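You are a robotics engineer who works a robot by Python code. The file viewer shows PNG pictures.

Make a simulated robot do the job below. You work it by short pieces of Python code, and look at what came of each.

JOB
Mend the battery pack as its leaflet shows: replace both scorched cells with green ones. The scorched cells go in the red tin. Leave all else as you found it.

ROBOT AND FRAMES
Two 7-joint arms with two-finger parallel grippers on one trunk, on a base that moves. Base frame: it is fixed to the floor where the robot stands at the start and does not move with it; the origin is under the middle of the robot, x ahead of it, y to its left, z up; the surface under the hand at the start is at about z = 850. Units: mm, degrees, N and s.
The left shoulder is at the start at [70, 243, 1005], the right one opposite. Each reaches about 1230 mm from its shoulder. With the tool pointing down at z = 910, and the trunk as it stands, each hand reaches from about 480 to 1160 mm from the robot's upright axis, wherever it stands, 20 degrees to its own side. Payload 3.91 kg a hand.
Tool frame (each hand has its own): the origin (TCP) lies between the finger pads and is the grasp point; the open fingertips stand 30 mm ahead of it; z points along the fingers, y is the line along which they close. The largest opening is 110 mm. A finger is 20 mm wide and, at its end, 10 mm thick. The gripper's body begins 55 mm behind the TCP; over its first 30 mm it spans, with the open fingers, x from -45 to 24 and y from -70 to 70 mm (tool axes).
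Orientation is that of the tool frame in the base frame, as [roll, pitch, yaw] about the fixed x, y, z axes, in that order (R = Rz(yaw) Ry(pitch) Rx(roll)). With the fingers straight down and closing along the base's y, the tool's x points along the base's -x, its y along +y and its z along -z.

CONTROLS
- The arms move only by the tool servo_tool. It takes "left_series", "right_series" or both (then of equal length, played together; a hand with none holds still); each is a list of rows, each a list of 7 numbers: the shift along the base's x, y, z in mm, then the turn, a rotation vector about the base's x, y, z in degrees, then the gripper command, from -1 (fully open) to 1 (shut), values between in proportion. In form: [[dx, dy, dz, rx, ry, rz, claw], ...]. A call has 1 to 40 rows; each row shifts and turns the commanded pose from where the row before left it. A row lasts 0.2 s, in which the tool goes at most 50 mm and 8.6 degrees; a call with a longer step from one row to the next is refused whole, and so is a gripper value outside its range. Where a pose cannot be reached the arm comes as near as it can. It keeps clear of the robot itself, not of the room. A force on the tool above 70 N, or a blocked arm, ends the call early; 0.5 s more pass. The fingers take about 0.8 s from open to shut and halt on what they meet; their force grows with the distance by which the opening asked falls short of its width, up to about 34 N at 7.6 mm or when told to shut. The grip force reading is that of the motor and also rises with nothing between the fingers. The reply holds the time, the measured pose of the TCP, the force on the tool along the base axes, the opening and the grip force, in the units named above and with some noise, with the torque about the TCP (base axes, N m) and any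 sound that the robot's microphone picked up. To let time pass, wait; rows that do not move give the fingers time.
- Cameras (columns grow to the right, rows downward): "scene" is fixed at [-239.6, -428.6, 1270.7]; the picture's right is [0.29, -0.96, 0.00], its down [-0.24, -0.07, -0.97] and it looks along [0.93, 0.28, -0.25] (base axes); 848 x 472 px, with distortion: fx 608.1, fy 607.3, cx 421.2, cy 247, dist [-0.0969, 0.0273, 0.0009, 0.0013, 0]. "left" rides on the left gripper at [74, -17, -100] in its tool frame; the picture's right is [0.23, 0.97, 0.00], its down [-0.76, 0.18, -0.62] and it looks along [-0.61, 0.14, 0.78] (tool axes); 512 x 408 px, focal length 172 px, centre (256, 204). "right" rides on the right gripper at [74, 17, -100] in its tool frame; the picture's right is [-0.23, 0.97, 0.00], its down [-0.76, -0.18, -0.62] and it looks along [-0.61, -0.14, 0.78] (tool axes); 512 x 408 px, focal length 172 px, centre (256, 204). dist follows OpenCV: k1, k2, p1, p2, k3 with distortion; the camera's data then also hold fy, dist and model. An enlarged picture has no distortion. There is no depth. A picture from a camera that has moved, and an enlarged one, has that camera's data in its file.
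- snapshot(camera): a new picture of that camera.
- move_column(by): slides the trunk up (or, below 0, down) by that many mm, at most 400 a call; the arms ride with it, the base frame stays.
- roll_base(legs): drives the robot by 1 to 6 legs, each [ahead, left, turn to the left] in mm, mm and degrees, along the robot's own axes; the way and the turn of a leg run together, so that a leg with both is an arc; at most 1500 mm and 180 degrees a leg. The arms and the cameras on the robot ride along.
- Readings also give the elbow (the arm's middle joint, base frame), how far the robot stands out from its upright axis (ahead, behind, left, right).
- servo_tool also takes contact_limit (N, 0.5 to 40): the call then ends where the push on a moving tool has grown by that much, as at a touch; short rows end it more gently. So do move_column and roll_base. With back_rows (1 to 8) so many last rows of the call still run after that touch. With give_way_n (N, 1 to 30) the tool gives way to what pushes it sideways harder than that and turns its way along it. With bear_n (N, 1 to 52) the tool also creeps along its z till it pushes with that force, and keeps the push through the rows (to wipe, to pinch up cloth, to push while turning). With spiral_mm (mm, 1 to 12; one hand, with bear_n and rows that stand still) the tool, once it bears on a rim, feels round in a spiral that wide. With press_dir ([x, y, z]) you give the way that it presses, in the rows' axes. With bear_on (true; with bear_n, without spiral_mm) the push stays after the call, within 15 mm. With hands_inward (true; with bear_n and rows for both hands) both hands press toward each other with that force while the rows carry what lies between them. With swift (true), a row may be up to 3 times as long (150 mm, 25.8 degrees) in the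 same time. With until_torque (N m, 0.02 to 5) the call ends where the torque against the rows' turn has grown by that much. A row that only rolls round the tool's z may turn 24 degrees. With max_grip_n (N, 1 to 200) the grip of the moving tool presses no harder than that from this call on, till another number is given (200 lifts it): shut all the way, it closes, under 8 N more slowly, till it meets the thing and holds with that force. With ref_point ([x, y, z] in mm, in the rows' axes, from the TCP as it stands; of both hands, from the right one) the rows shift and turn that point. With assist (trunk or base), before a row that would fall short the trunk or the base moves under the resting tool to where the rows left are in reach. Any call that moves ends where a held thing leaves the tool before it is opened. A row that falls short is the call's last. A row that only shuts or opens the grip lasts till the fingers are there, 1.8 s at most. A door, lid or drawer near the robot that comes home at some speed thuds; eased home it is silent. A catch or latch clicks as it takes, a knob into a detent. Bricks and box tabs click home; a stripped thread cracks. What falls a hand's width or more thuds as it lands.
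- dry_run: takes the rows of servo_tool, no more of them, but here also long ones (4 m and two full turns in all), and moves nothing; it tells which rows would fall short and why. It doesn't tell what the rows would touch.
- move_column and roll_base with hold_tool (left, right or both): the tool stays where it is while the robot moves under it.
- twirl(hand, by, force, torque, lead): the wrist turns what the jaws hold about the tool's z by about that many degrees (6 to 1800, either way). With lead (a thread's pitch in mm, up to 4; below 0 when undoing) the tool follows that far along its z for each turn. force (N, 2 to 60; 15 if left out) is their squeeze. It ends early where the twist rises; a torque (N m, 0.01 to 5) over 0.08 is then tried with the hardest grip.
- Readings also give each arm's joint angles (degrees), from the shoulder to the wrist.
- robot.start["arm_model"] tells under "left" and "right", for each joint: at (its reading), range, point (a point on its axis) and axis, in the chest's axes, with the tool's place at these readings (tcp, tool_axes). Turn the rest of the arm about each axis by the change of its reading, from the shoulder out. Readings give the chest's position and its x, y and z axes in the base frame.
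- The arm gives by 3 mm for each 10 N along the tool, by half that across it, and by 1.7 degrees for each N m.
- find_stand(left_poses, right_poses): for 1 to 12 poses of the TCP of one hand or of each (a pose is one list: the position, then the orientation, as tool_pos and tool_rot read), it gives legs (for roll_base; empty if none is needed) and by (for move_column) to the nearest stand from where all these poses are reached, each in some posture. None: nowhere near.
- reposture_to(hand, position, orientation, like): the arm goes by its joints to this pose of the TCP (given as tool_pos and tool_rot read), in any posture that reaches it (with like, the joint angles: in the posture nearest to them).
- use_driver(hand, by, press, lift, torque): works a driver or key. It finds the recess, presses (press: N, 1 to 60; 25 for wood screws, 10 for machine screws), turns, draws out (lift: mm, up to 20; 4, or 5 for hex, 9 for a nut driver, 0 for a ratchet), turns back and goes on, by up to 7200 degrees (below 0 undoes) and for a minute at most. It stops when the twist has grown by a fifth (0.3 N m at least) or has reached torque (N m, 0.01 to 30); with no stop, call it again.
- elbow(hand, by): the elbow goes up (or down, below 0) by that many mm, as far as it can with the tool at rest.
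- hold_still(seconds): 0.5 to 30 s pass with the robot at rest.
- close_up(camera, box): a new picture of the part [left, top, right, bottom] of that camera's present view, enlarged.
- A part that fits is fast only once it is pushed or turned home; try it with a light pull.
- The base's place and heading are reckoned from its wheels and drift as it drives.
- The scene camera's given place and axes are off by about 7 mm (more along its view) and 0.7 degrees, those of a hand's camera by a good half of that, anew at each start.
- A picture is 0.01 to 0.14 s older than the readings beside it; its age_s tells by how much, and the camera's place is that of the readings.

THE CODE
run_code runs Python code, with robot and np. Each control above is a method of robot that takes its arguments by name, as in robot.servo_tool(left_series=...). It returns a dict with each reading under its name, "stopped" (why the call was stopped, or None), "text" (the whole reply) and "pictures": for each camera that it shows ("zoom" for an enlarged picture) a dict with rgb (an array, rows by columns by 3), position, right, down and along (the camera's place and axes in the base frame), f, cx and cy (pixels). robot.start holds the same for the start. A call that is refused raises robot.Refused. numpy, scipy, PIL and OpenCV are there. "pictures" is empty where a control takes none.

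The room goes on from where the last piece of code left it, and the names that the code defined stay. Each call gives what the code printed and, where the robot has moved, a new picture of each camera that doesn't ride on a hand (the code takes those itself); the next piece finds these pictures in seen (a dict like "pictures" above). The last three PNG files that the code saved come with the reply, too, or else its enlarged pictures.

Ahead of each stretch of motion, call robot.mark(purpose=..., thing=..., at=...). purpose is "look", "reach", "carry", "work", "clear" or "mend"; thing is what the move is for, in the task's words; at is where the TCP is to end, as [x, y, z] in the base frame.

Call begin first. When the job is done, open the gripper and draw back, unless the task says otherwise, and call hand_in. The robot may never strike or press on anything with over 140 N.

Request:
begin()

```text
The code runs in /workdir/runs/start0.
time: 0.0
left_tool_pos: [634.2, 98.1, 1137.2]
left_tool_rot: [179.9, -0.1, -179.9]
left_force: [0.3, -0.3, 0.3]
left_ft_torque: [0.02, 0.04, 0.03]
left_width: 109.9
left_grasp_force: 0.0
left_joint angles: [101.0, 36.2, -65.5, 109.9, -69.8, 115.2, -99.8]
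left_elbow: [514.2, 535.2, 1109.0]
right_tool_pos: [513.7, -482.6, 1116.1]
right_tool_rot: [-179.9, -0.1, -179.9]
right_force: [-0.6, 0.4, -0.9]
right_ft_torque: [0.0, -0.03, -0.01]
right_width: 110.2
right_grasp_force: 0.1
right_joint angles: [129.4, 80.6, -94.4, 120.4, 114.2, -115.5, 45.1]
right_elbow: [168.9, -770.5, 1081.7]
trunk travel left (down, up): [-450.0, 490.0]
robot x, y, heading: [1.1, -2.8, -0.2]
stands out: [686.0, 270.0, 623.0, 857.0]
chest position: [7.6, -2.7, 1004.6]
chest axes: [[1.0, 0.0, -0.0076], [0.0, 1.0, 0.0025], [0.0076, -0.0025, 1.0]]
at 0 s; pictures: scene
```

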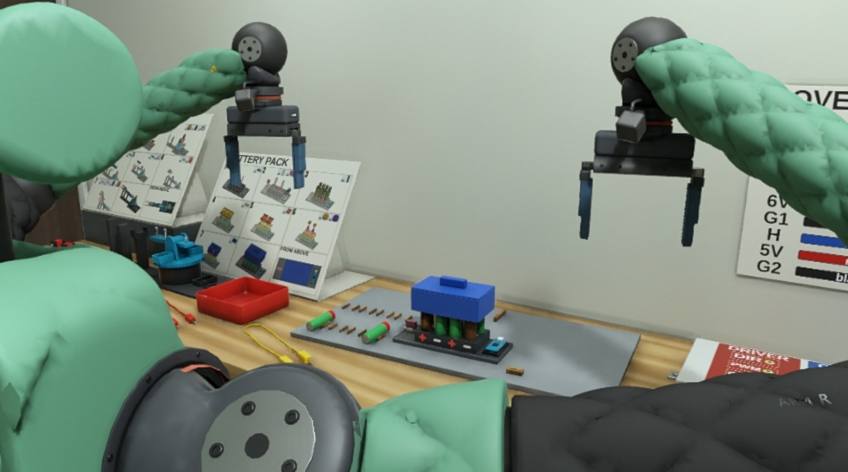

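```python
from PIL import Image
def save(p,name,scale=1):
    im=Image.fromarray(np.asarray(p['rgb']).astype(np.uint8))
    if scale!=1: im=im.resize((int(im.width*scale),int(im.height*scale)),Image.LANCZOS)
    im.save(name)
r=robot.close_up(camera="scene",box=[190,145,370,305]); z1=r['pictures']['zoom']; save(z1,'a.png')
print(r['text']); print(z1['rgb'].shape)
r=robot.close_up(camera="scene",box=[380,260,540,380]); z2=r['pictures']['zoom']; save(z2,'b.png')
r=robot.close_up(camera="scene",box=[280,270,440,370]); z3=r['pictures']['zoom']; save(z3,'c.png')
print({k:v for k,v in z3.items() if k!='rgb'})
print(robot.start.keys())
```

```text
2.92 times; it has an f, cx and cy of its own
(475, 848, 3)
{'position': array([-239.6, -428.6, 1270.7]), 'right': array([ 0.2921, -0.9564,  0.    ]), 'down': array([-0.2415, -0.0738, -0.9676]), 'along': array([ 0.9254,  0.2827, -0.2526]), 'f': 2856.2, 'cx': 714.5, 'cy': -108.4, 'age_s': 0.047}
dict_keys(['stopped', 'text', 'time', 'left_tool_pos', 'left_tool_rot', 'left_force', 'left_ft_torque', 'left_width', 'left_grasp_force', 'left_joint angles', 'left_elbow', 'right_tool_pos', 'right_tool_rot', 'right_force', 'right_ft_torque', 'right_width', 'right_grasp_force', 'right_joint angles', 'right_elbow', 'trunk travel left (down, up)', 'robot x, y, heading', 'stands out', 'chest position', 'chest axes', 'pictures', 'arm_model'])
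at 0 s; pictures: a.png, b.png, c.png
```

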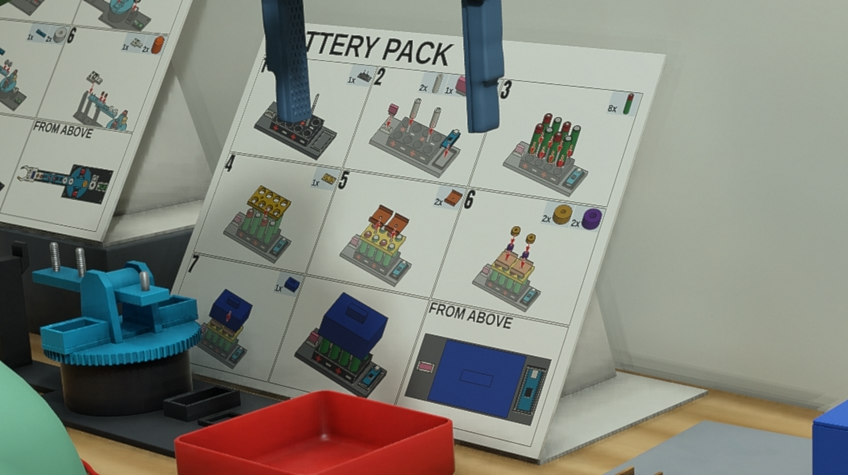

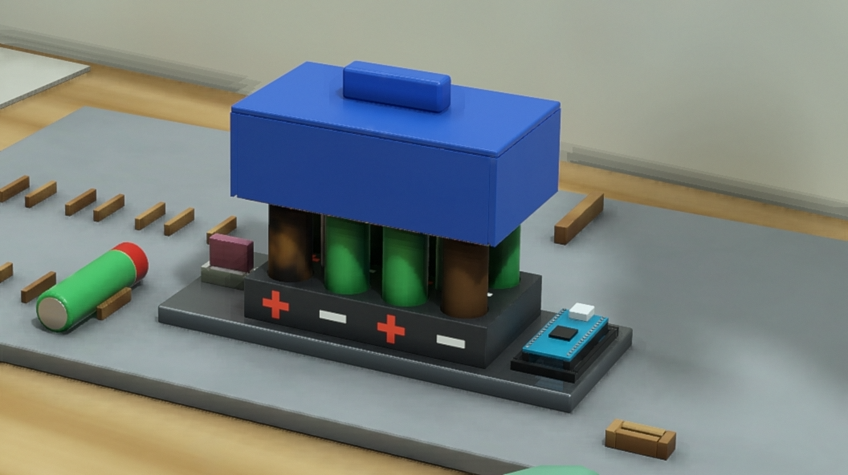

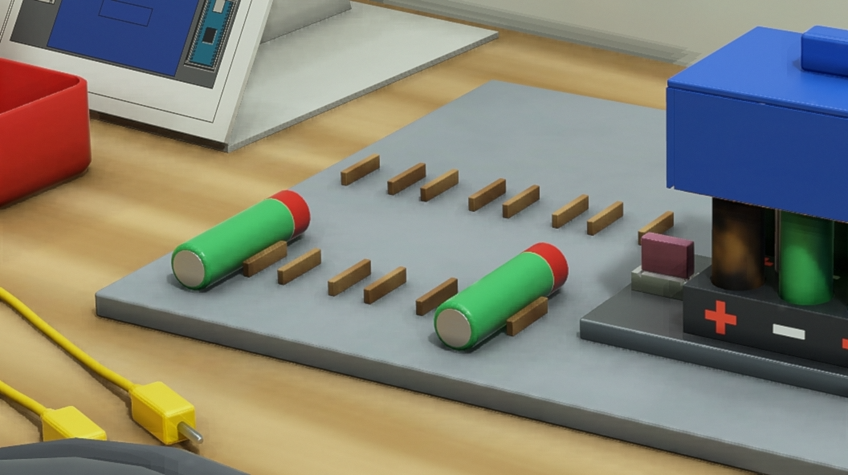

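```python
r=robot.close_up(camera="scene",box=[255,160,355,215]); save(r['pictures']['zoom'],'a.png',1.5)
r=robot.close_up(camera="scene",box=[245,200,345,255]); save(r['pictures']['zoom'],'b.png',1.5)
r=robot.close_up(camera="scene",box=[195,195,295,285]); save(r['pictures']['zoom'],'c.png',1.5)
```

```text
at 0 s; pictures: a.png, b.png, c.png
```

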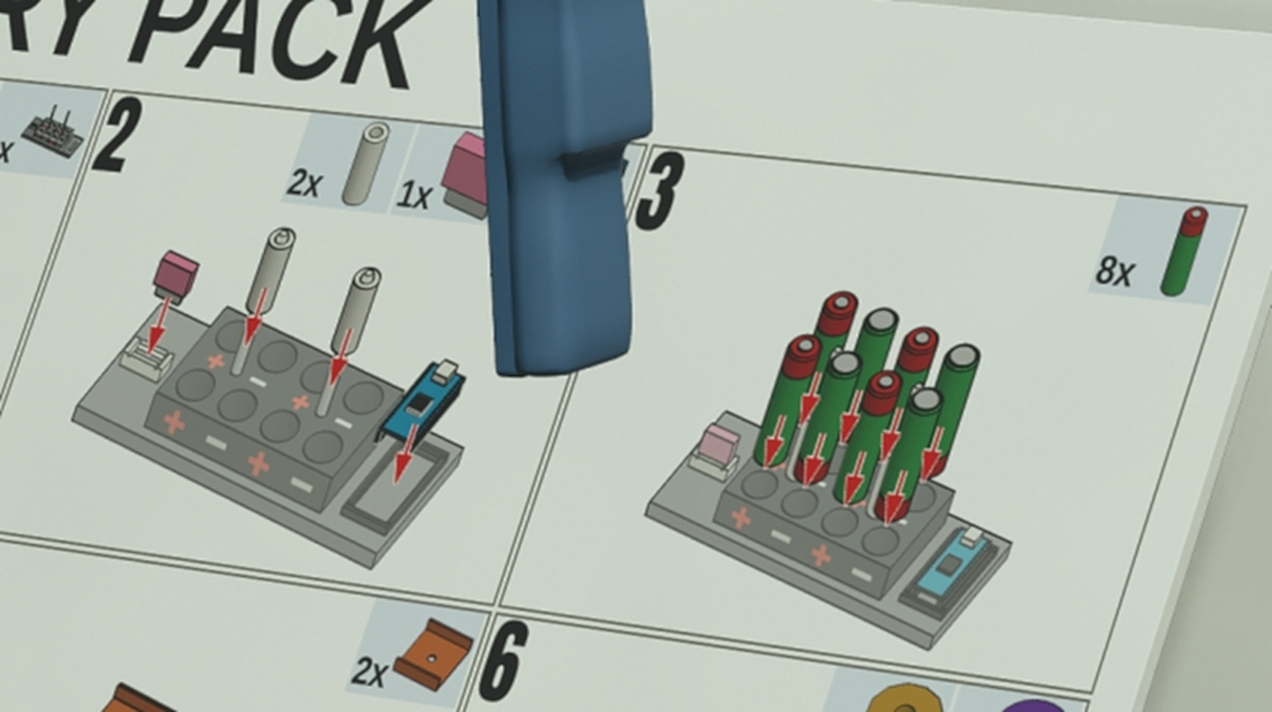

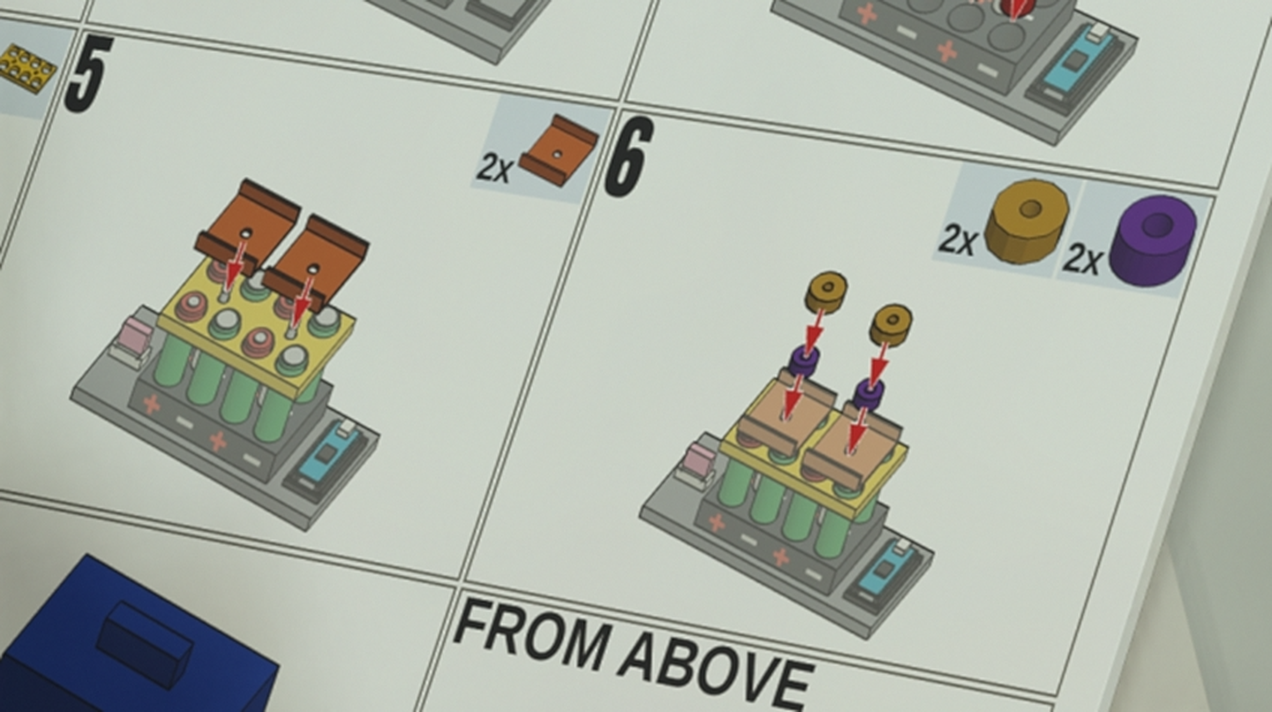

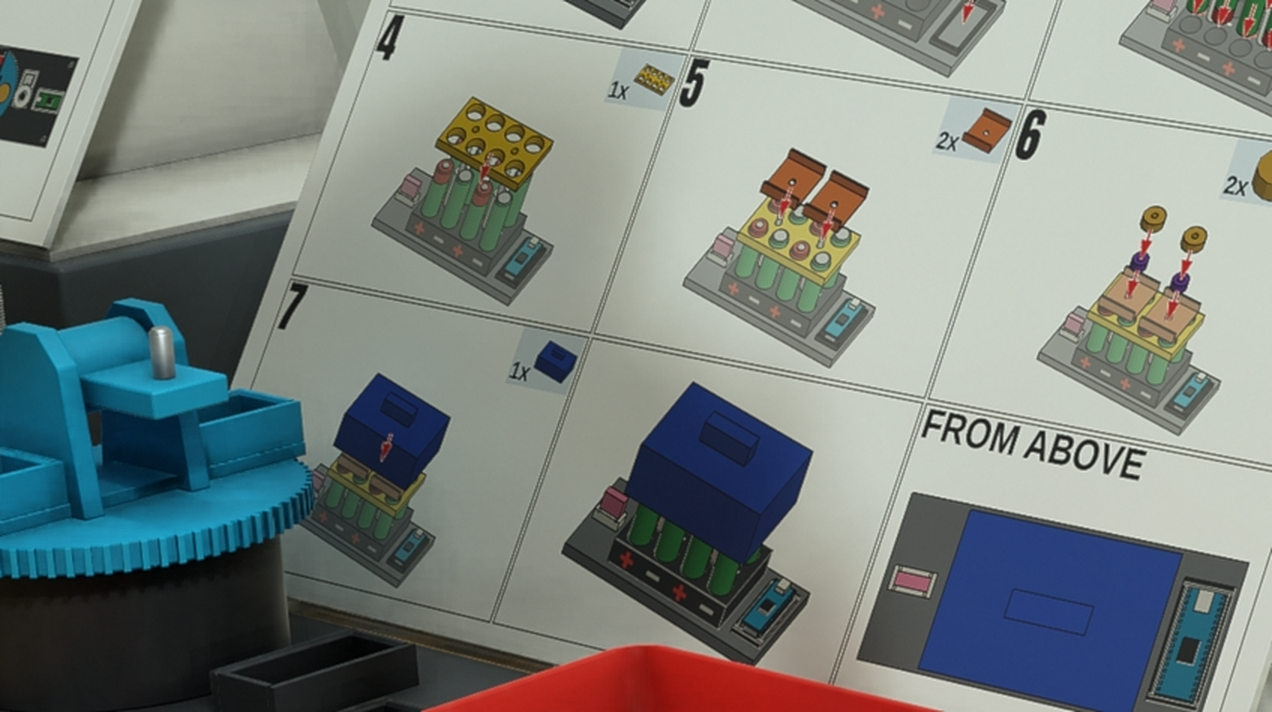

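```python
r=robot.snapshot(camera="left"); L0=r['pictures']['left']; save(L0,'a.png',2)
print({k:v for k,v in L0.items() if k!='rgb'})
r=robot.snapshot(camera="right"); R0=r['pictures']['right']; save(R0,'b.png',2)
print({k:v for k,v in R0.items() if k!='rgb'})
S0=robot.start['pictures']['scene']; save(S0,'c.png',2)
print({k:v for k,v in S0.items() if k!='rgb'})
print(robot.start['arm_model'])
```

```text
{'position': array([ 562.4,   79.5, 1238.1]), 'right': array([-0.2284,  0.9735,  0.0012]), 'down': array([0.7618, 0.178 , 0.6228]), 'along': array([ 0.6062,  0.1432, -0.7823]), 'f': 172.3, 'cx': 256.0, 'cy': 204.0, 'age_s': 0.031}
{'position': array([ 440.1, -464.6, 1215.8]), 'right': array([ 0.2271,  0.9738, -0.0011]), 'down': array([ 0.7631, -0.1773,  0.6215]), 'along': array([ 0.605 , -0.1419, -0.7835]), 'f': 172.3, 'cx': 256.0, 'cy': 204.0, 'age_s': 0.035}
{'position': array([-239.6, -428.6, 1270.7]), 'right': array([ 0.2921, -0.9564,  0.    ]), 'down': array([-0.2415, -0.0738, -0.9676]), 'along': array([ 0.9254,  0.2827, -0.2526]), 'f': 608.1, 'cx': 421.2, 'cy': 247.0, 'fy': 607.3, 'dist': array([-0.0969,  0.0273,  0.0009,  0.0013,  0.    ]), 'model': 'radial', 'age_s': 0.047}
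{'left': {'at': [101.02, 36.19, -65.47, 109.91, -69.76, 115.16, -99.76], 'range': [[-66.0, 170.0], [-23.0, 147.0], [-147.0, 147.0], [2.0, 144.0], [-164.0, 164.0], [-115.0, 115.0], [-172.0, 172.0]], 'point': [[62.3, 158.4, 0.8], [62.3, 245.0, 0.6], [190.7, 340.8, 26.4], [506.6, 537.3, 105.7], [563.5, 406.4, 186.5], [613.7, 104.2, 332.6], [614.5, 104.0, 277.6]], 'axis': [[0.0, -1.0, 0.0025], [-0.1987, 0.0024, 0.9801], [-0.791, -0.5908, -0.1589], [0.421, -0.3372, -0.8421], [-0.148, 0.8904, -0.4305], [0.9853, 0.1703, 0.0135], [-0.0143, 0.0036, 0.9999]], 'slides': [False, False, False, False, False, False, False], 'tcp': [616.4, 103.5, 142.7], 'tool_axes': [[-0.9999, -0.0009, -0.0143], [-0.0009, 1.0, -0.0036], [0.0143, -0.0036, -0.9999]]}, 'right': {'at': [129.36, 80.62, -94.44, 120.45, 114.21, -115.52, 45.08], 'range': [[-66.0, 170.0], [-23.0, 147.0], [-147.0, 147.0], [2.0, 144.0], [-164.0, 164.0], [-115.0, 115.0], [-172.0, 172.0]], 'point': [[62.3, -153.4, 1.6], [62.3, -240.0, 1.8], [82.7, -400.0, 19.1], [160.0, -767.4, 80.7], [279.9, -693.4, 164.6], [494.0, -475.8, 313.0], [494.8, -476.0, 258.0]], 'axis': [[0.0, -1.0, 0.0025], [0.6401, -0.0019, -0.7683], [0.1252, -0.9864, 0.1068], [-0.5794, 0.0147, 0.8149], [0.6308, 0.6411, 0.437], [0.7083, -0.7058, 0.0131], [0.0142, -0.0043, -0.9999]], 'slides': [False, False, False, False, False, False, False], 'tcp': [496.7, -476.6, 123.0], 'tool_axes': [[-0.9999, -0.0003, -0.0142], [-0.0003, 1.0, -0.0043], [0.0142, -0.0043, -0.9999]]}}
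at 0 s; pictures: a.png, b.png, c.png
```

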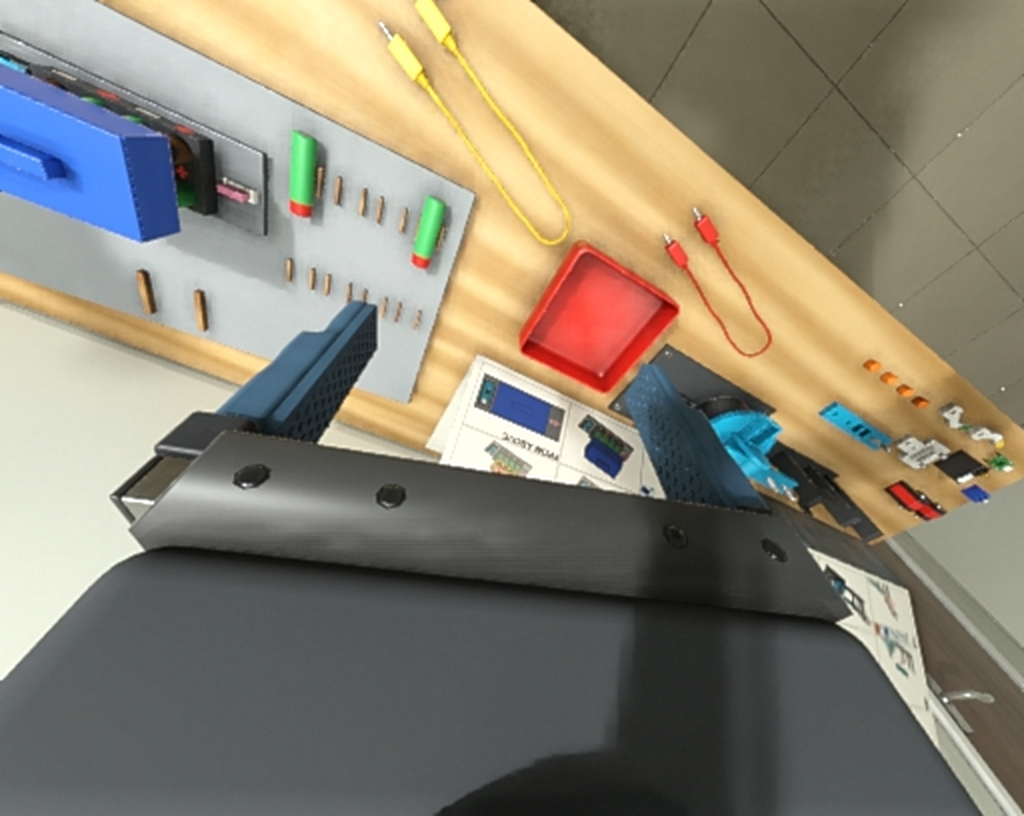

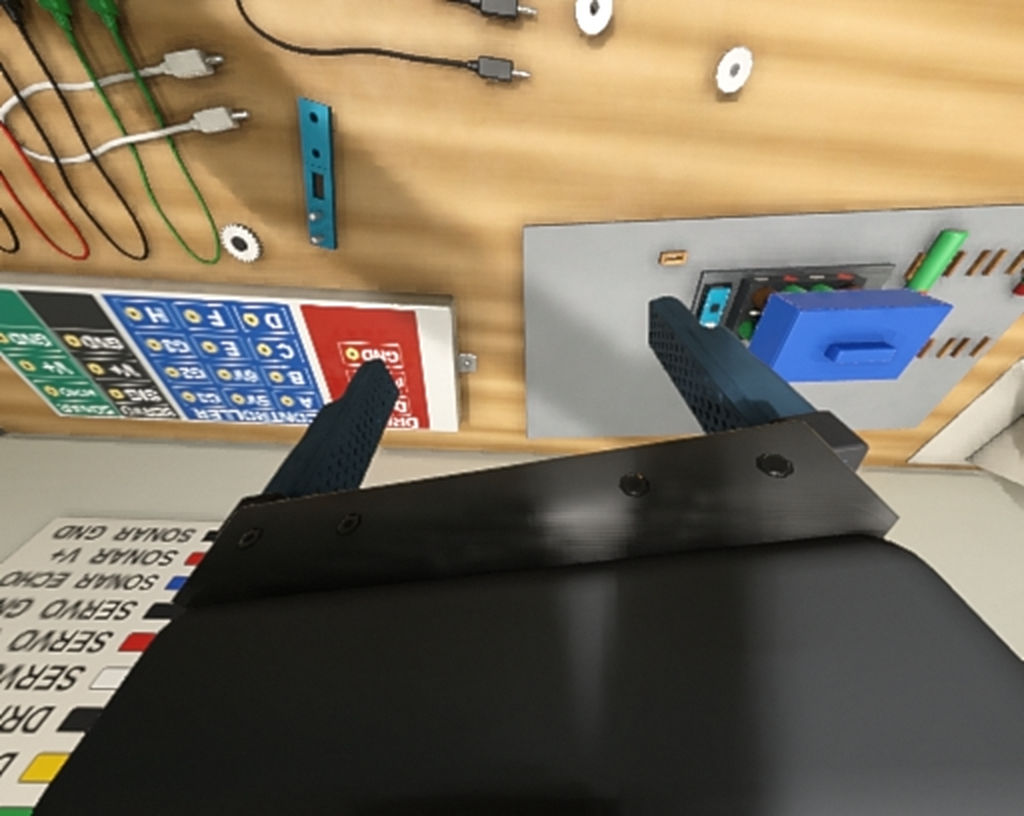

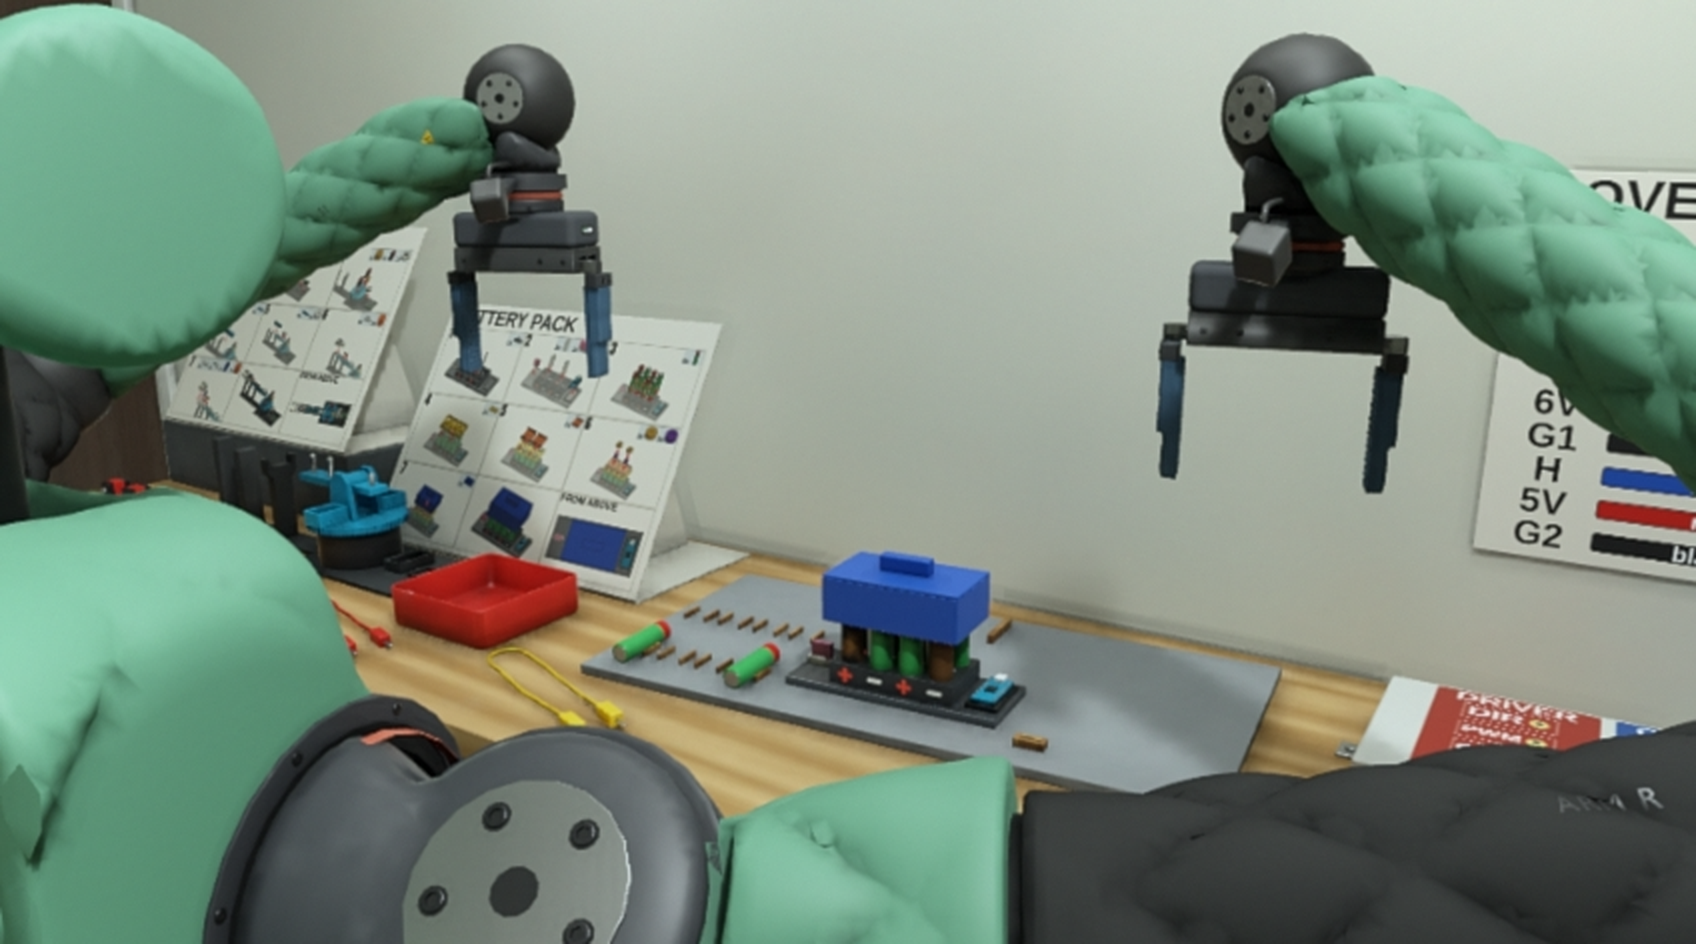

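```python
r=robot.close_up(camera="left",box=[0,0,170,136]); ZL=r['pictures']['zoom']; save(ZL,'a.png',2)
print({k:v for k,v in ZL.items() if k!='rgb'}, ZL['rgb'].shape)
r=robot.close_up(camera="right",box=[320,90,490,226]); ZR=r['pictures']['zoom']; save(ZR,'b.png',2)
print({k:v for k,v in ZR.items() if k!='rgb'})
r=robot.close_up(camera="left",box=[120,50,260,190]); ZL2=r['pictures']['zoom']; save(ZL2,'c.png',2)
print({k:v for k,v in ZL2.items() if k!='rgb'}, ZL2['rgb'].shape)
```

```text
{'position': array([ 562.4,   79.5, 1238.1]), 'right': array([-0.2284,  0.9735,  0.0012]), 'down': array([0.7618, 0.178 , 0.6228]), 'along': array([ 0.6062,  0.1432, -0.7823]), 'f': 516.8, 'cx': 768.0, 'cy': 612.0, 'age_s': 0.031} (408, 512, 3)
{'position': array([ 440.1, -464.6, 1215.8]), 'right': array([ 0.2271,  0.9738, -0.0011]), 'down': array([ 0.7631, -0.1773,  0.6215]), 'along': array([ 0.605 , -0.1419, -0.7835]), 'f': 516.8, 'cx': -191.0, 'cy': 342.0, 'age_s': 0.035}
{'position': array([ 562.4,   79.5, 1238.1]), 'right': array([-0.2284,  0.9735,  0.0012]), 'down': array([0.7618, 0.178 , 0.6228]), 'along': array([ 0.6062,  0.1432, -0.7823]), 'f': 502.0, 'cx': 448.3, 'cy': 448.8, 'age_s': 0.031} (408, 512, 3)
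at 0 s; pictures: a.png, b.png, c.png
```

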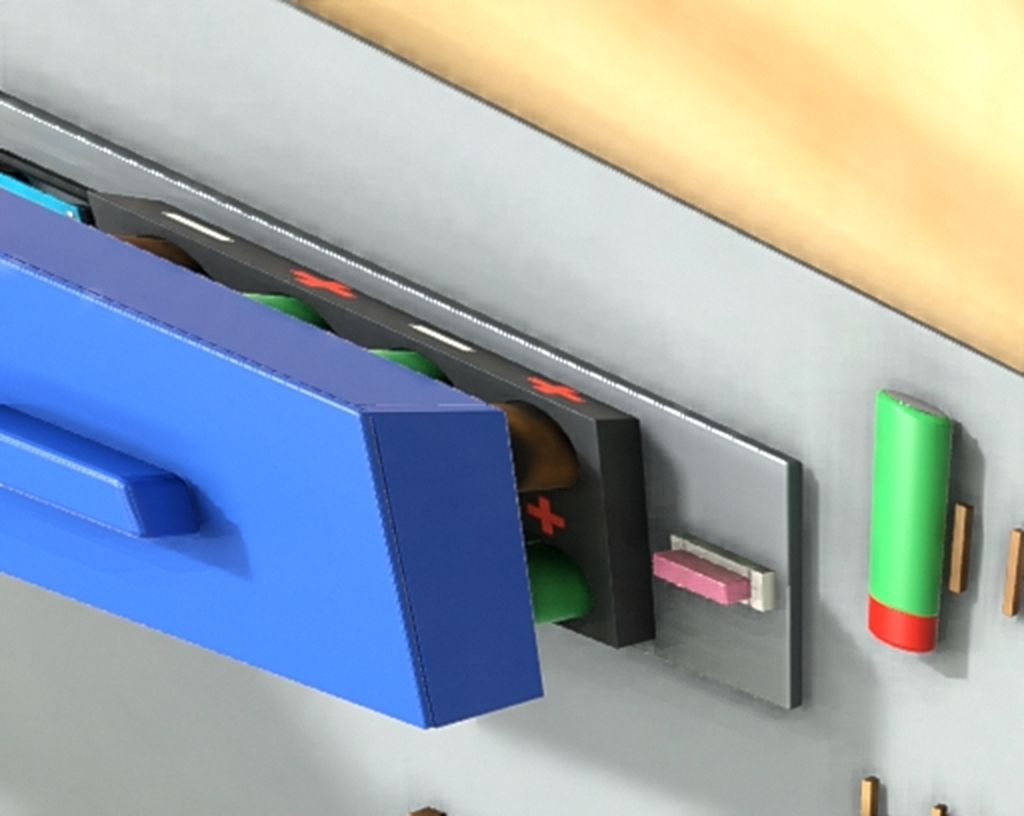

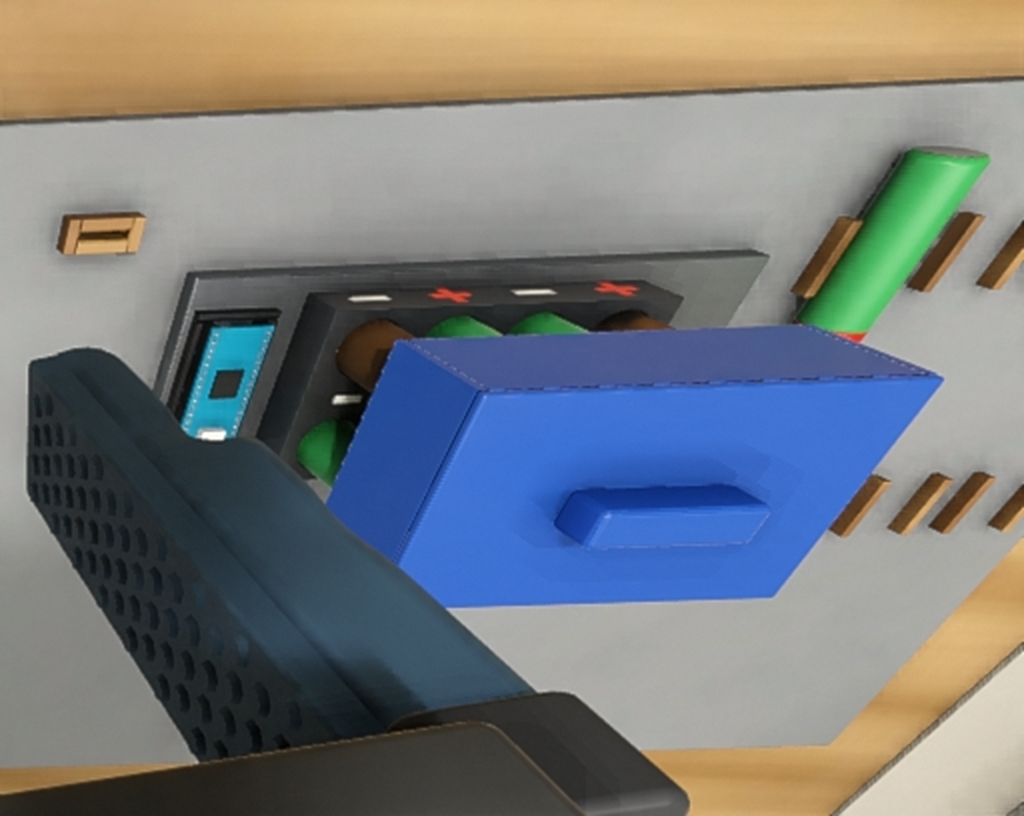

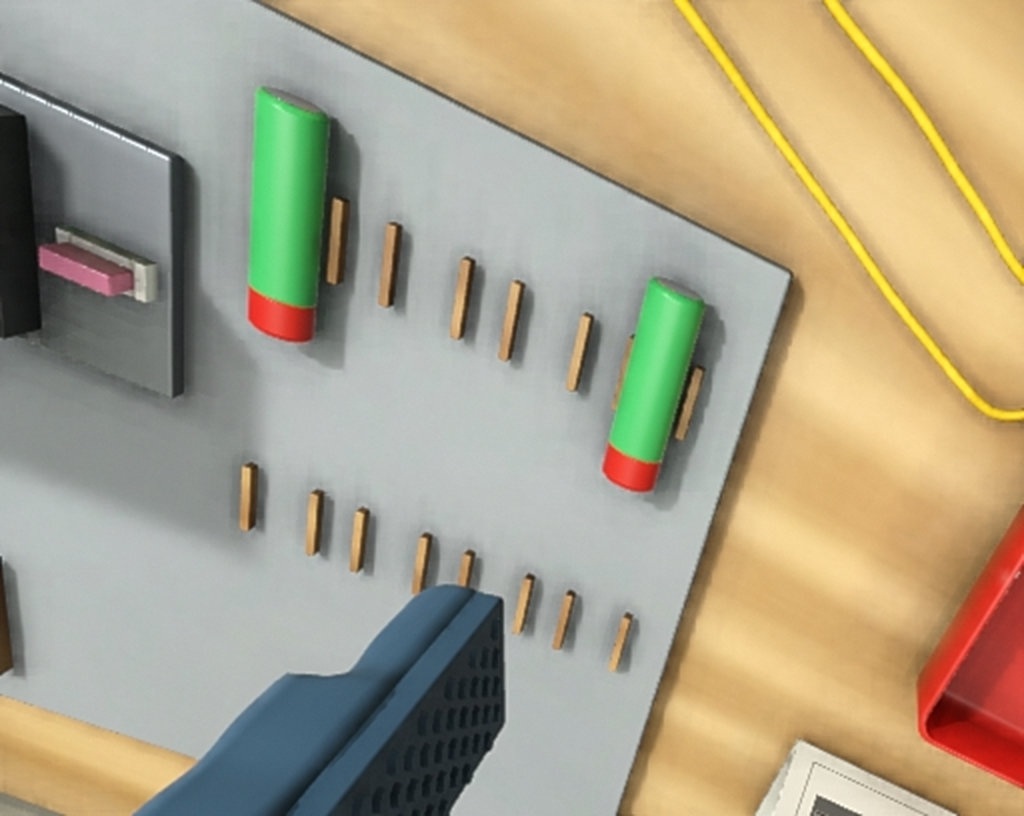

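```python
import cv2
from scipy.spatial.transform import Rotation as Rot
np.set_printoptions(precision=1,suppress=True,linewidth=160)
def ray(p,u,v,s=1):
    u=u/s; v=v/s
    if s!=1: u+=0.5/s-0.5; v+=0.5/s-0.5
    if p.get('dist') is not None:
        K=np.array([[p['f'],0,p['cx']],[0,p['fy'],p['cy']],[0,0,1.]])
        x,y=cv2.undistortPoints(np.array([[[u,v]]],float),K,np.array(p['dist'],float))[0,0]
    else:
        x=(u-p['cx'])/p['f']; y=(v-p['cy'])/p['f']
    d=x*np.array(p['right'])+y*np.array(p['down'])+np.array(p['along'])
    return np.array(p['position'],float), d/np.linalg.norm(d)
def onz(p,u,v,z,s=1):
    o,d=ray(p,u,v,s); return o+d*(z-o[2])/d[2]
def tri(*rs):
    A=np.zeros((3,3)); b=np.zeros(3)
    for o,d in rs:
        M=np.eye(3)-np.outer(d,d); A+=M; b+=M@o
    X=np.linalg.solve(A,b)
    return X, np.array([np.linalg.norm((np.eye(3)-np.outer(d,d))@(X-o)) for o,d in rs])
def proj(p,X,s=1):
    d=np.array(X,float)-p['position']; z=d@p['along']
    return np.array([p['cx']+p['f']*(d@p['right'])/z, p['cy']+p['f']*(d@p['down'])/z])*s
print('cover FL',tri(ray(z2,232,108),ray(ZL,362,411,2),ray(ZR,942,378,2)))
print('cover FL (L,R)',tri(ray(ZL,362,411,2),ray(ZR,942,378,2)))
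print('cover BL',tri(ray(z2,307,62),ray(ZL,428,727,2),ray(ZR,775,596,2)))
print('cover BL (L,R)',tri(ray(ZL,428,727,2),ray(ZR,775,596,2)))
print('cover FR',tri(ray(z2,497,156),ray(ZR,483,392,2)))
print('cover FL bottom',tri(ray(z2,232,195),ray(ZL,503,408,2),ray(ZR,868,324,2)))
print('base FL',tri(ray(z2,159,306),ray(ZL,790,460,2),ray(ZR,768,255,2)))
print('base FL (L,R)',tri(ray(ZL,790,460,2),ray(ZR,768,255,2)))
print('base FR',tri(ray(z2,572,396),ray(ZR,188,273,2)))
print('block FL top',tri(ray(z2,245,277),ray(ZL,597,420,2),ray(ZR,683,298,2)))
print('block FR top',tri(ray(z2,487,324),ray(ZL,88,192,2),ray(ZR,330,310,2)))
print('mat FL',tri(ray(z3,96,292),ray(ZL2,792,272,2)))
print('cell1 near end',tri(ray(z3,453,329),ray(ZL2,292,100,2),ray(ZR,950,152,2)))
print('cell2 near end',tri(ray(z3,188,269),ray(ZL2,680,289,2)))
```

```text
cover FL (array([ 618.1, -155.2,  965.4]), array([6.5, 1.6, 6.8]))
cover FL (L,R) (array([ 618.5, -159.6,  960.8]), array([1.9, 1.9]))
cover BL (array([ 683. , -167.2,  966. ]), array([6.5, 1.1, 6.9]))
cover BL (L,R) (array([ 684. , -171.2,  961.2]), array([2.1, 2.1]))
cover FR (array([ 594.1, -267.7,  965.3]), array([6.7, 6.7]))
cover FL bottom (array([ 616.3, -152. ,  932.8]), array([1.5, 1.8, 2.6]))
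base FL (array([ 621.8, -122.2,  874.3]), array([7.2, 1.4, 7.5]))
base FL (L,R) (array([ 622.5, -125.8,  867.7]), array([1.8, 1.8]))
base FR (array([ 581.5, -303.4,  878.4]), array([8.2, 8.2]))
block FL top (array([ 621.1, -159.8,  892.2]), array([7.1, 1.6, 7.5]))
block FR top (array([ 601.1, -265. ,  892.4]), array([8.4, 2. , 9. ]))
mat FL (array([609.3,  59.9, 873.7]), array([2.5, 2.5]))
cell1 near end (array([599.5, -84.5, 876. ]), array([7. , 2.5, 7. ]))
cell2 near end (array([620.1,  28.2, 882.5]), array([2.9, 2.9]))
at 0 s; pictures: none, as the robot has not moved
```

```python
def Rm(rpy): return Rot.from_euler('xyz',rpy,degrees=True).as_matrix()
def shot(cam,box=None,name=None,s=2):
    r=robot.close_up(camera=cam,box=[float(b) for b in box]) if box is not None else robot.snapshot(camera=cam)
    p=dict(r['pictures']['zoom' if box is not None else cam]); p['cam']=cam
    p['r']={k:v for k,v in r.items() if k!='pictures'}
    if name: save(p,name,s)
    return p
FR1=shot('right',[150,160,236,228],'a.png')
FR2=shot('right',[305,135,391,203],'b.png')
FS=shot('scene',[570,170,712,255],'c.png',1.5)
print(FR1['r'])
```

```text
{'stopped': None, 'text': '5.95 times; it has an f, cx and cy of its own', '5.95 times; it has an f, cx and cy of its own': ''}
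at 0 s; pictures: a.png, b.png, c.png
```

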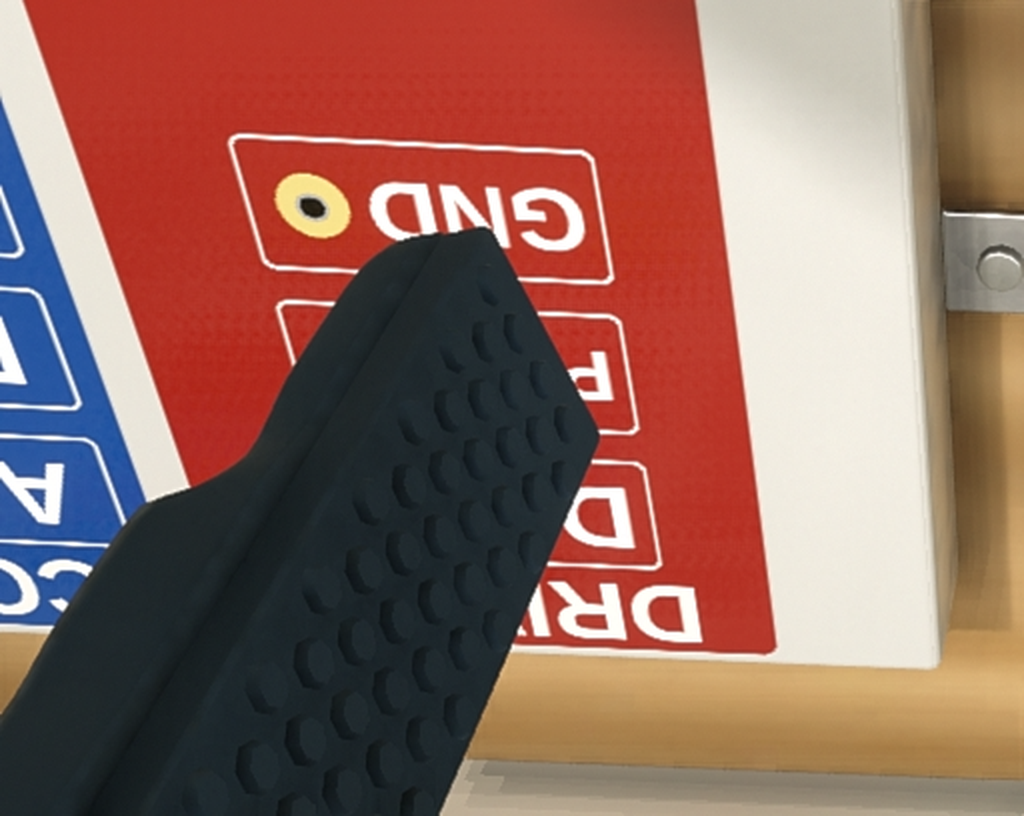

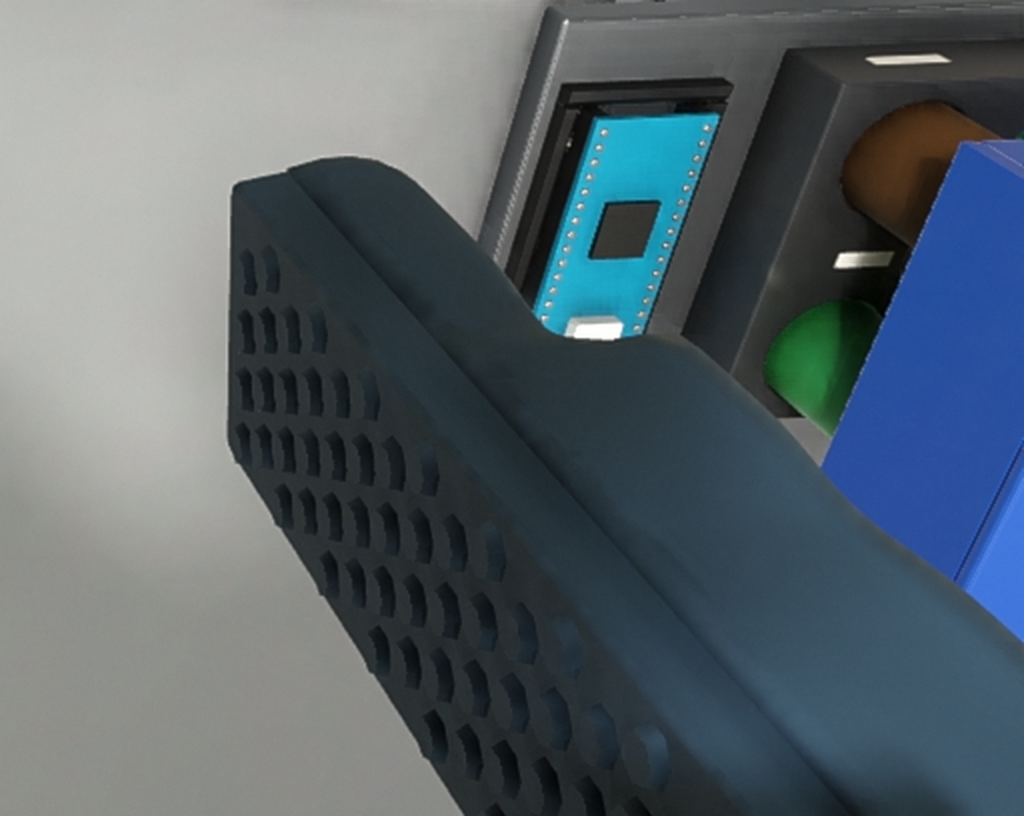

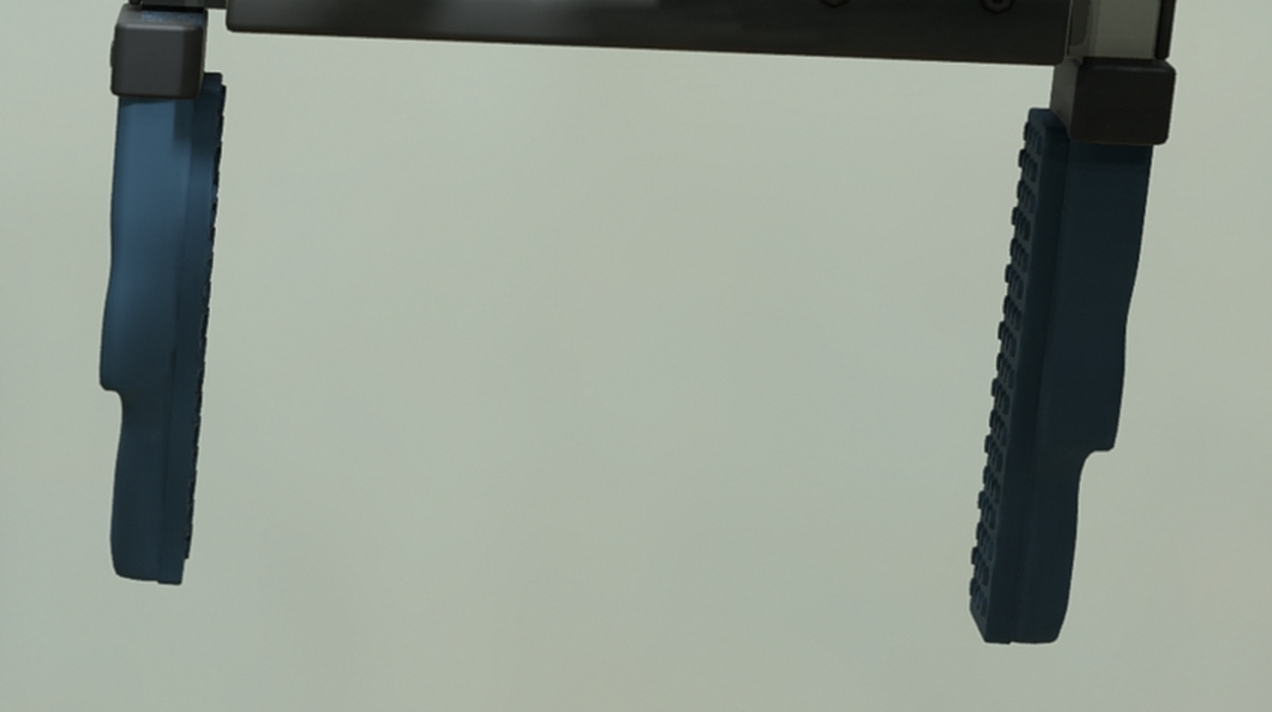

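```python
st=robot.start
def pose(r,h): return np.array(r[h+'_tool_pos'],float), Rm(r[h+'_tool_rot'])
pR,RR=pose(st,'right'); pL,RL=pose(st,'left')
for nm,P,sy in (('FR1',FR1,-1),('FR2',FR2,1)):
    for x in (10,-10): print(nm,x,proj(P,pR+RR@np.array([x,sy*56,30]),2))
for sy in (1,-1):
    for x in (10,-10): print('FS',sy,x,proj(FS,pR+RR@np.array([x,sy*56,30]),1.5))
np.set_printoptions(precision=4)
for P,p,R in ((R0,pR,RR),(L0,pL,RL)):
    print(R.T@(P['position']-p), R.T@P['right'], R.T@P['down'], R.T@P['along'])
np.set_printoptions(precision=1)
FL1=shot('left',[140,130,226,198],'a.png')
FL2=shot('left',[290,160,376,228],'b.png')
FS2=shot('scene',[195,120,337,205],'c.png',1.5)
```

```text
FR1 10 [478.4 270.4]
FR1 -10 [594.5 481.6]
FR2 10 [200.7 231.5]
FR2 -10 [199.8 493.3]
FS 1 10 [265.5 640.6]
FS 1 -10 [268.1 609. ]
FS -1 10 [1090.1  697.2]
FS -1 -10 [1071.5  662.8]
[ 73.7424  17.9546 -99.6029] [-0.2288  0.9734 -0.001 ] [-0.7617 -0.1797 -0.6225] [-0.6061 -0.1416  0.7827]
[  72.0083  -18.2987 -100.8066] [0.2267 0.9739 0.0009] [-0.761   0.1778 -0.6238] [-0.6078  0.1408  0.7815]
at 0 s; pictures: a.png, b.png, c.png
```

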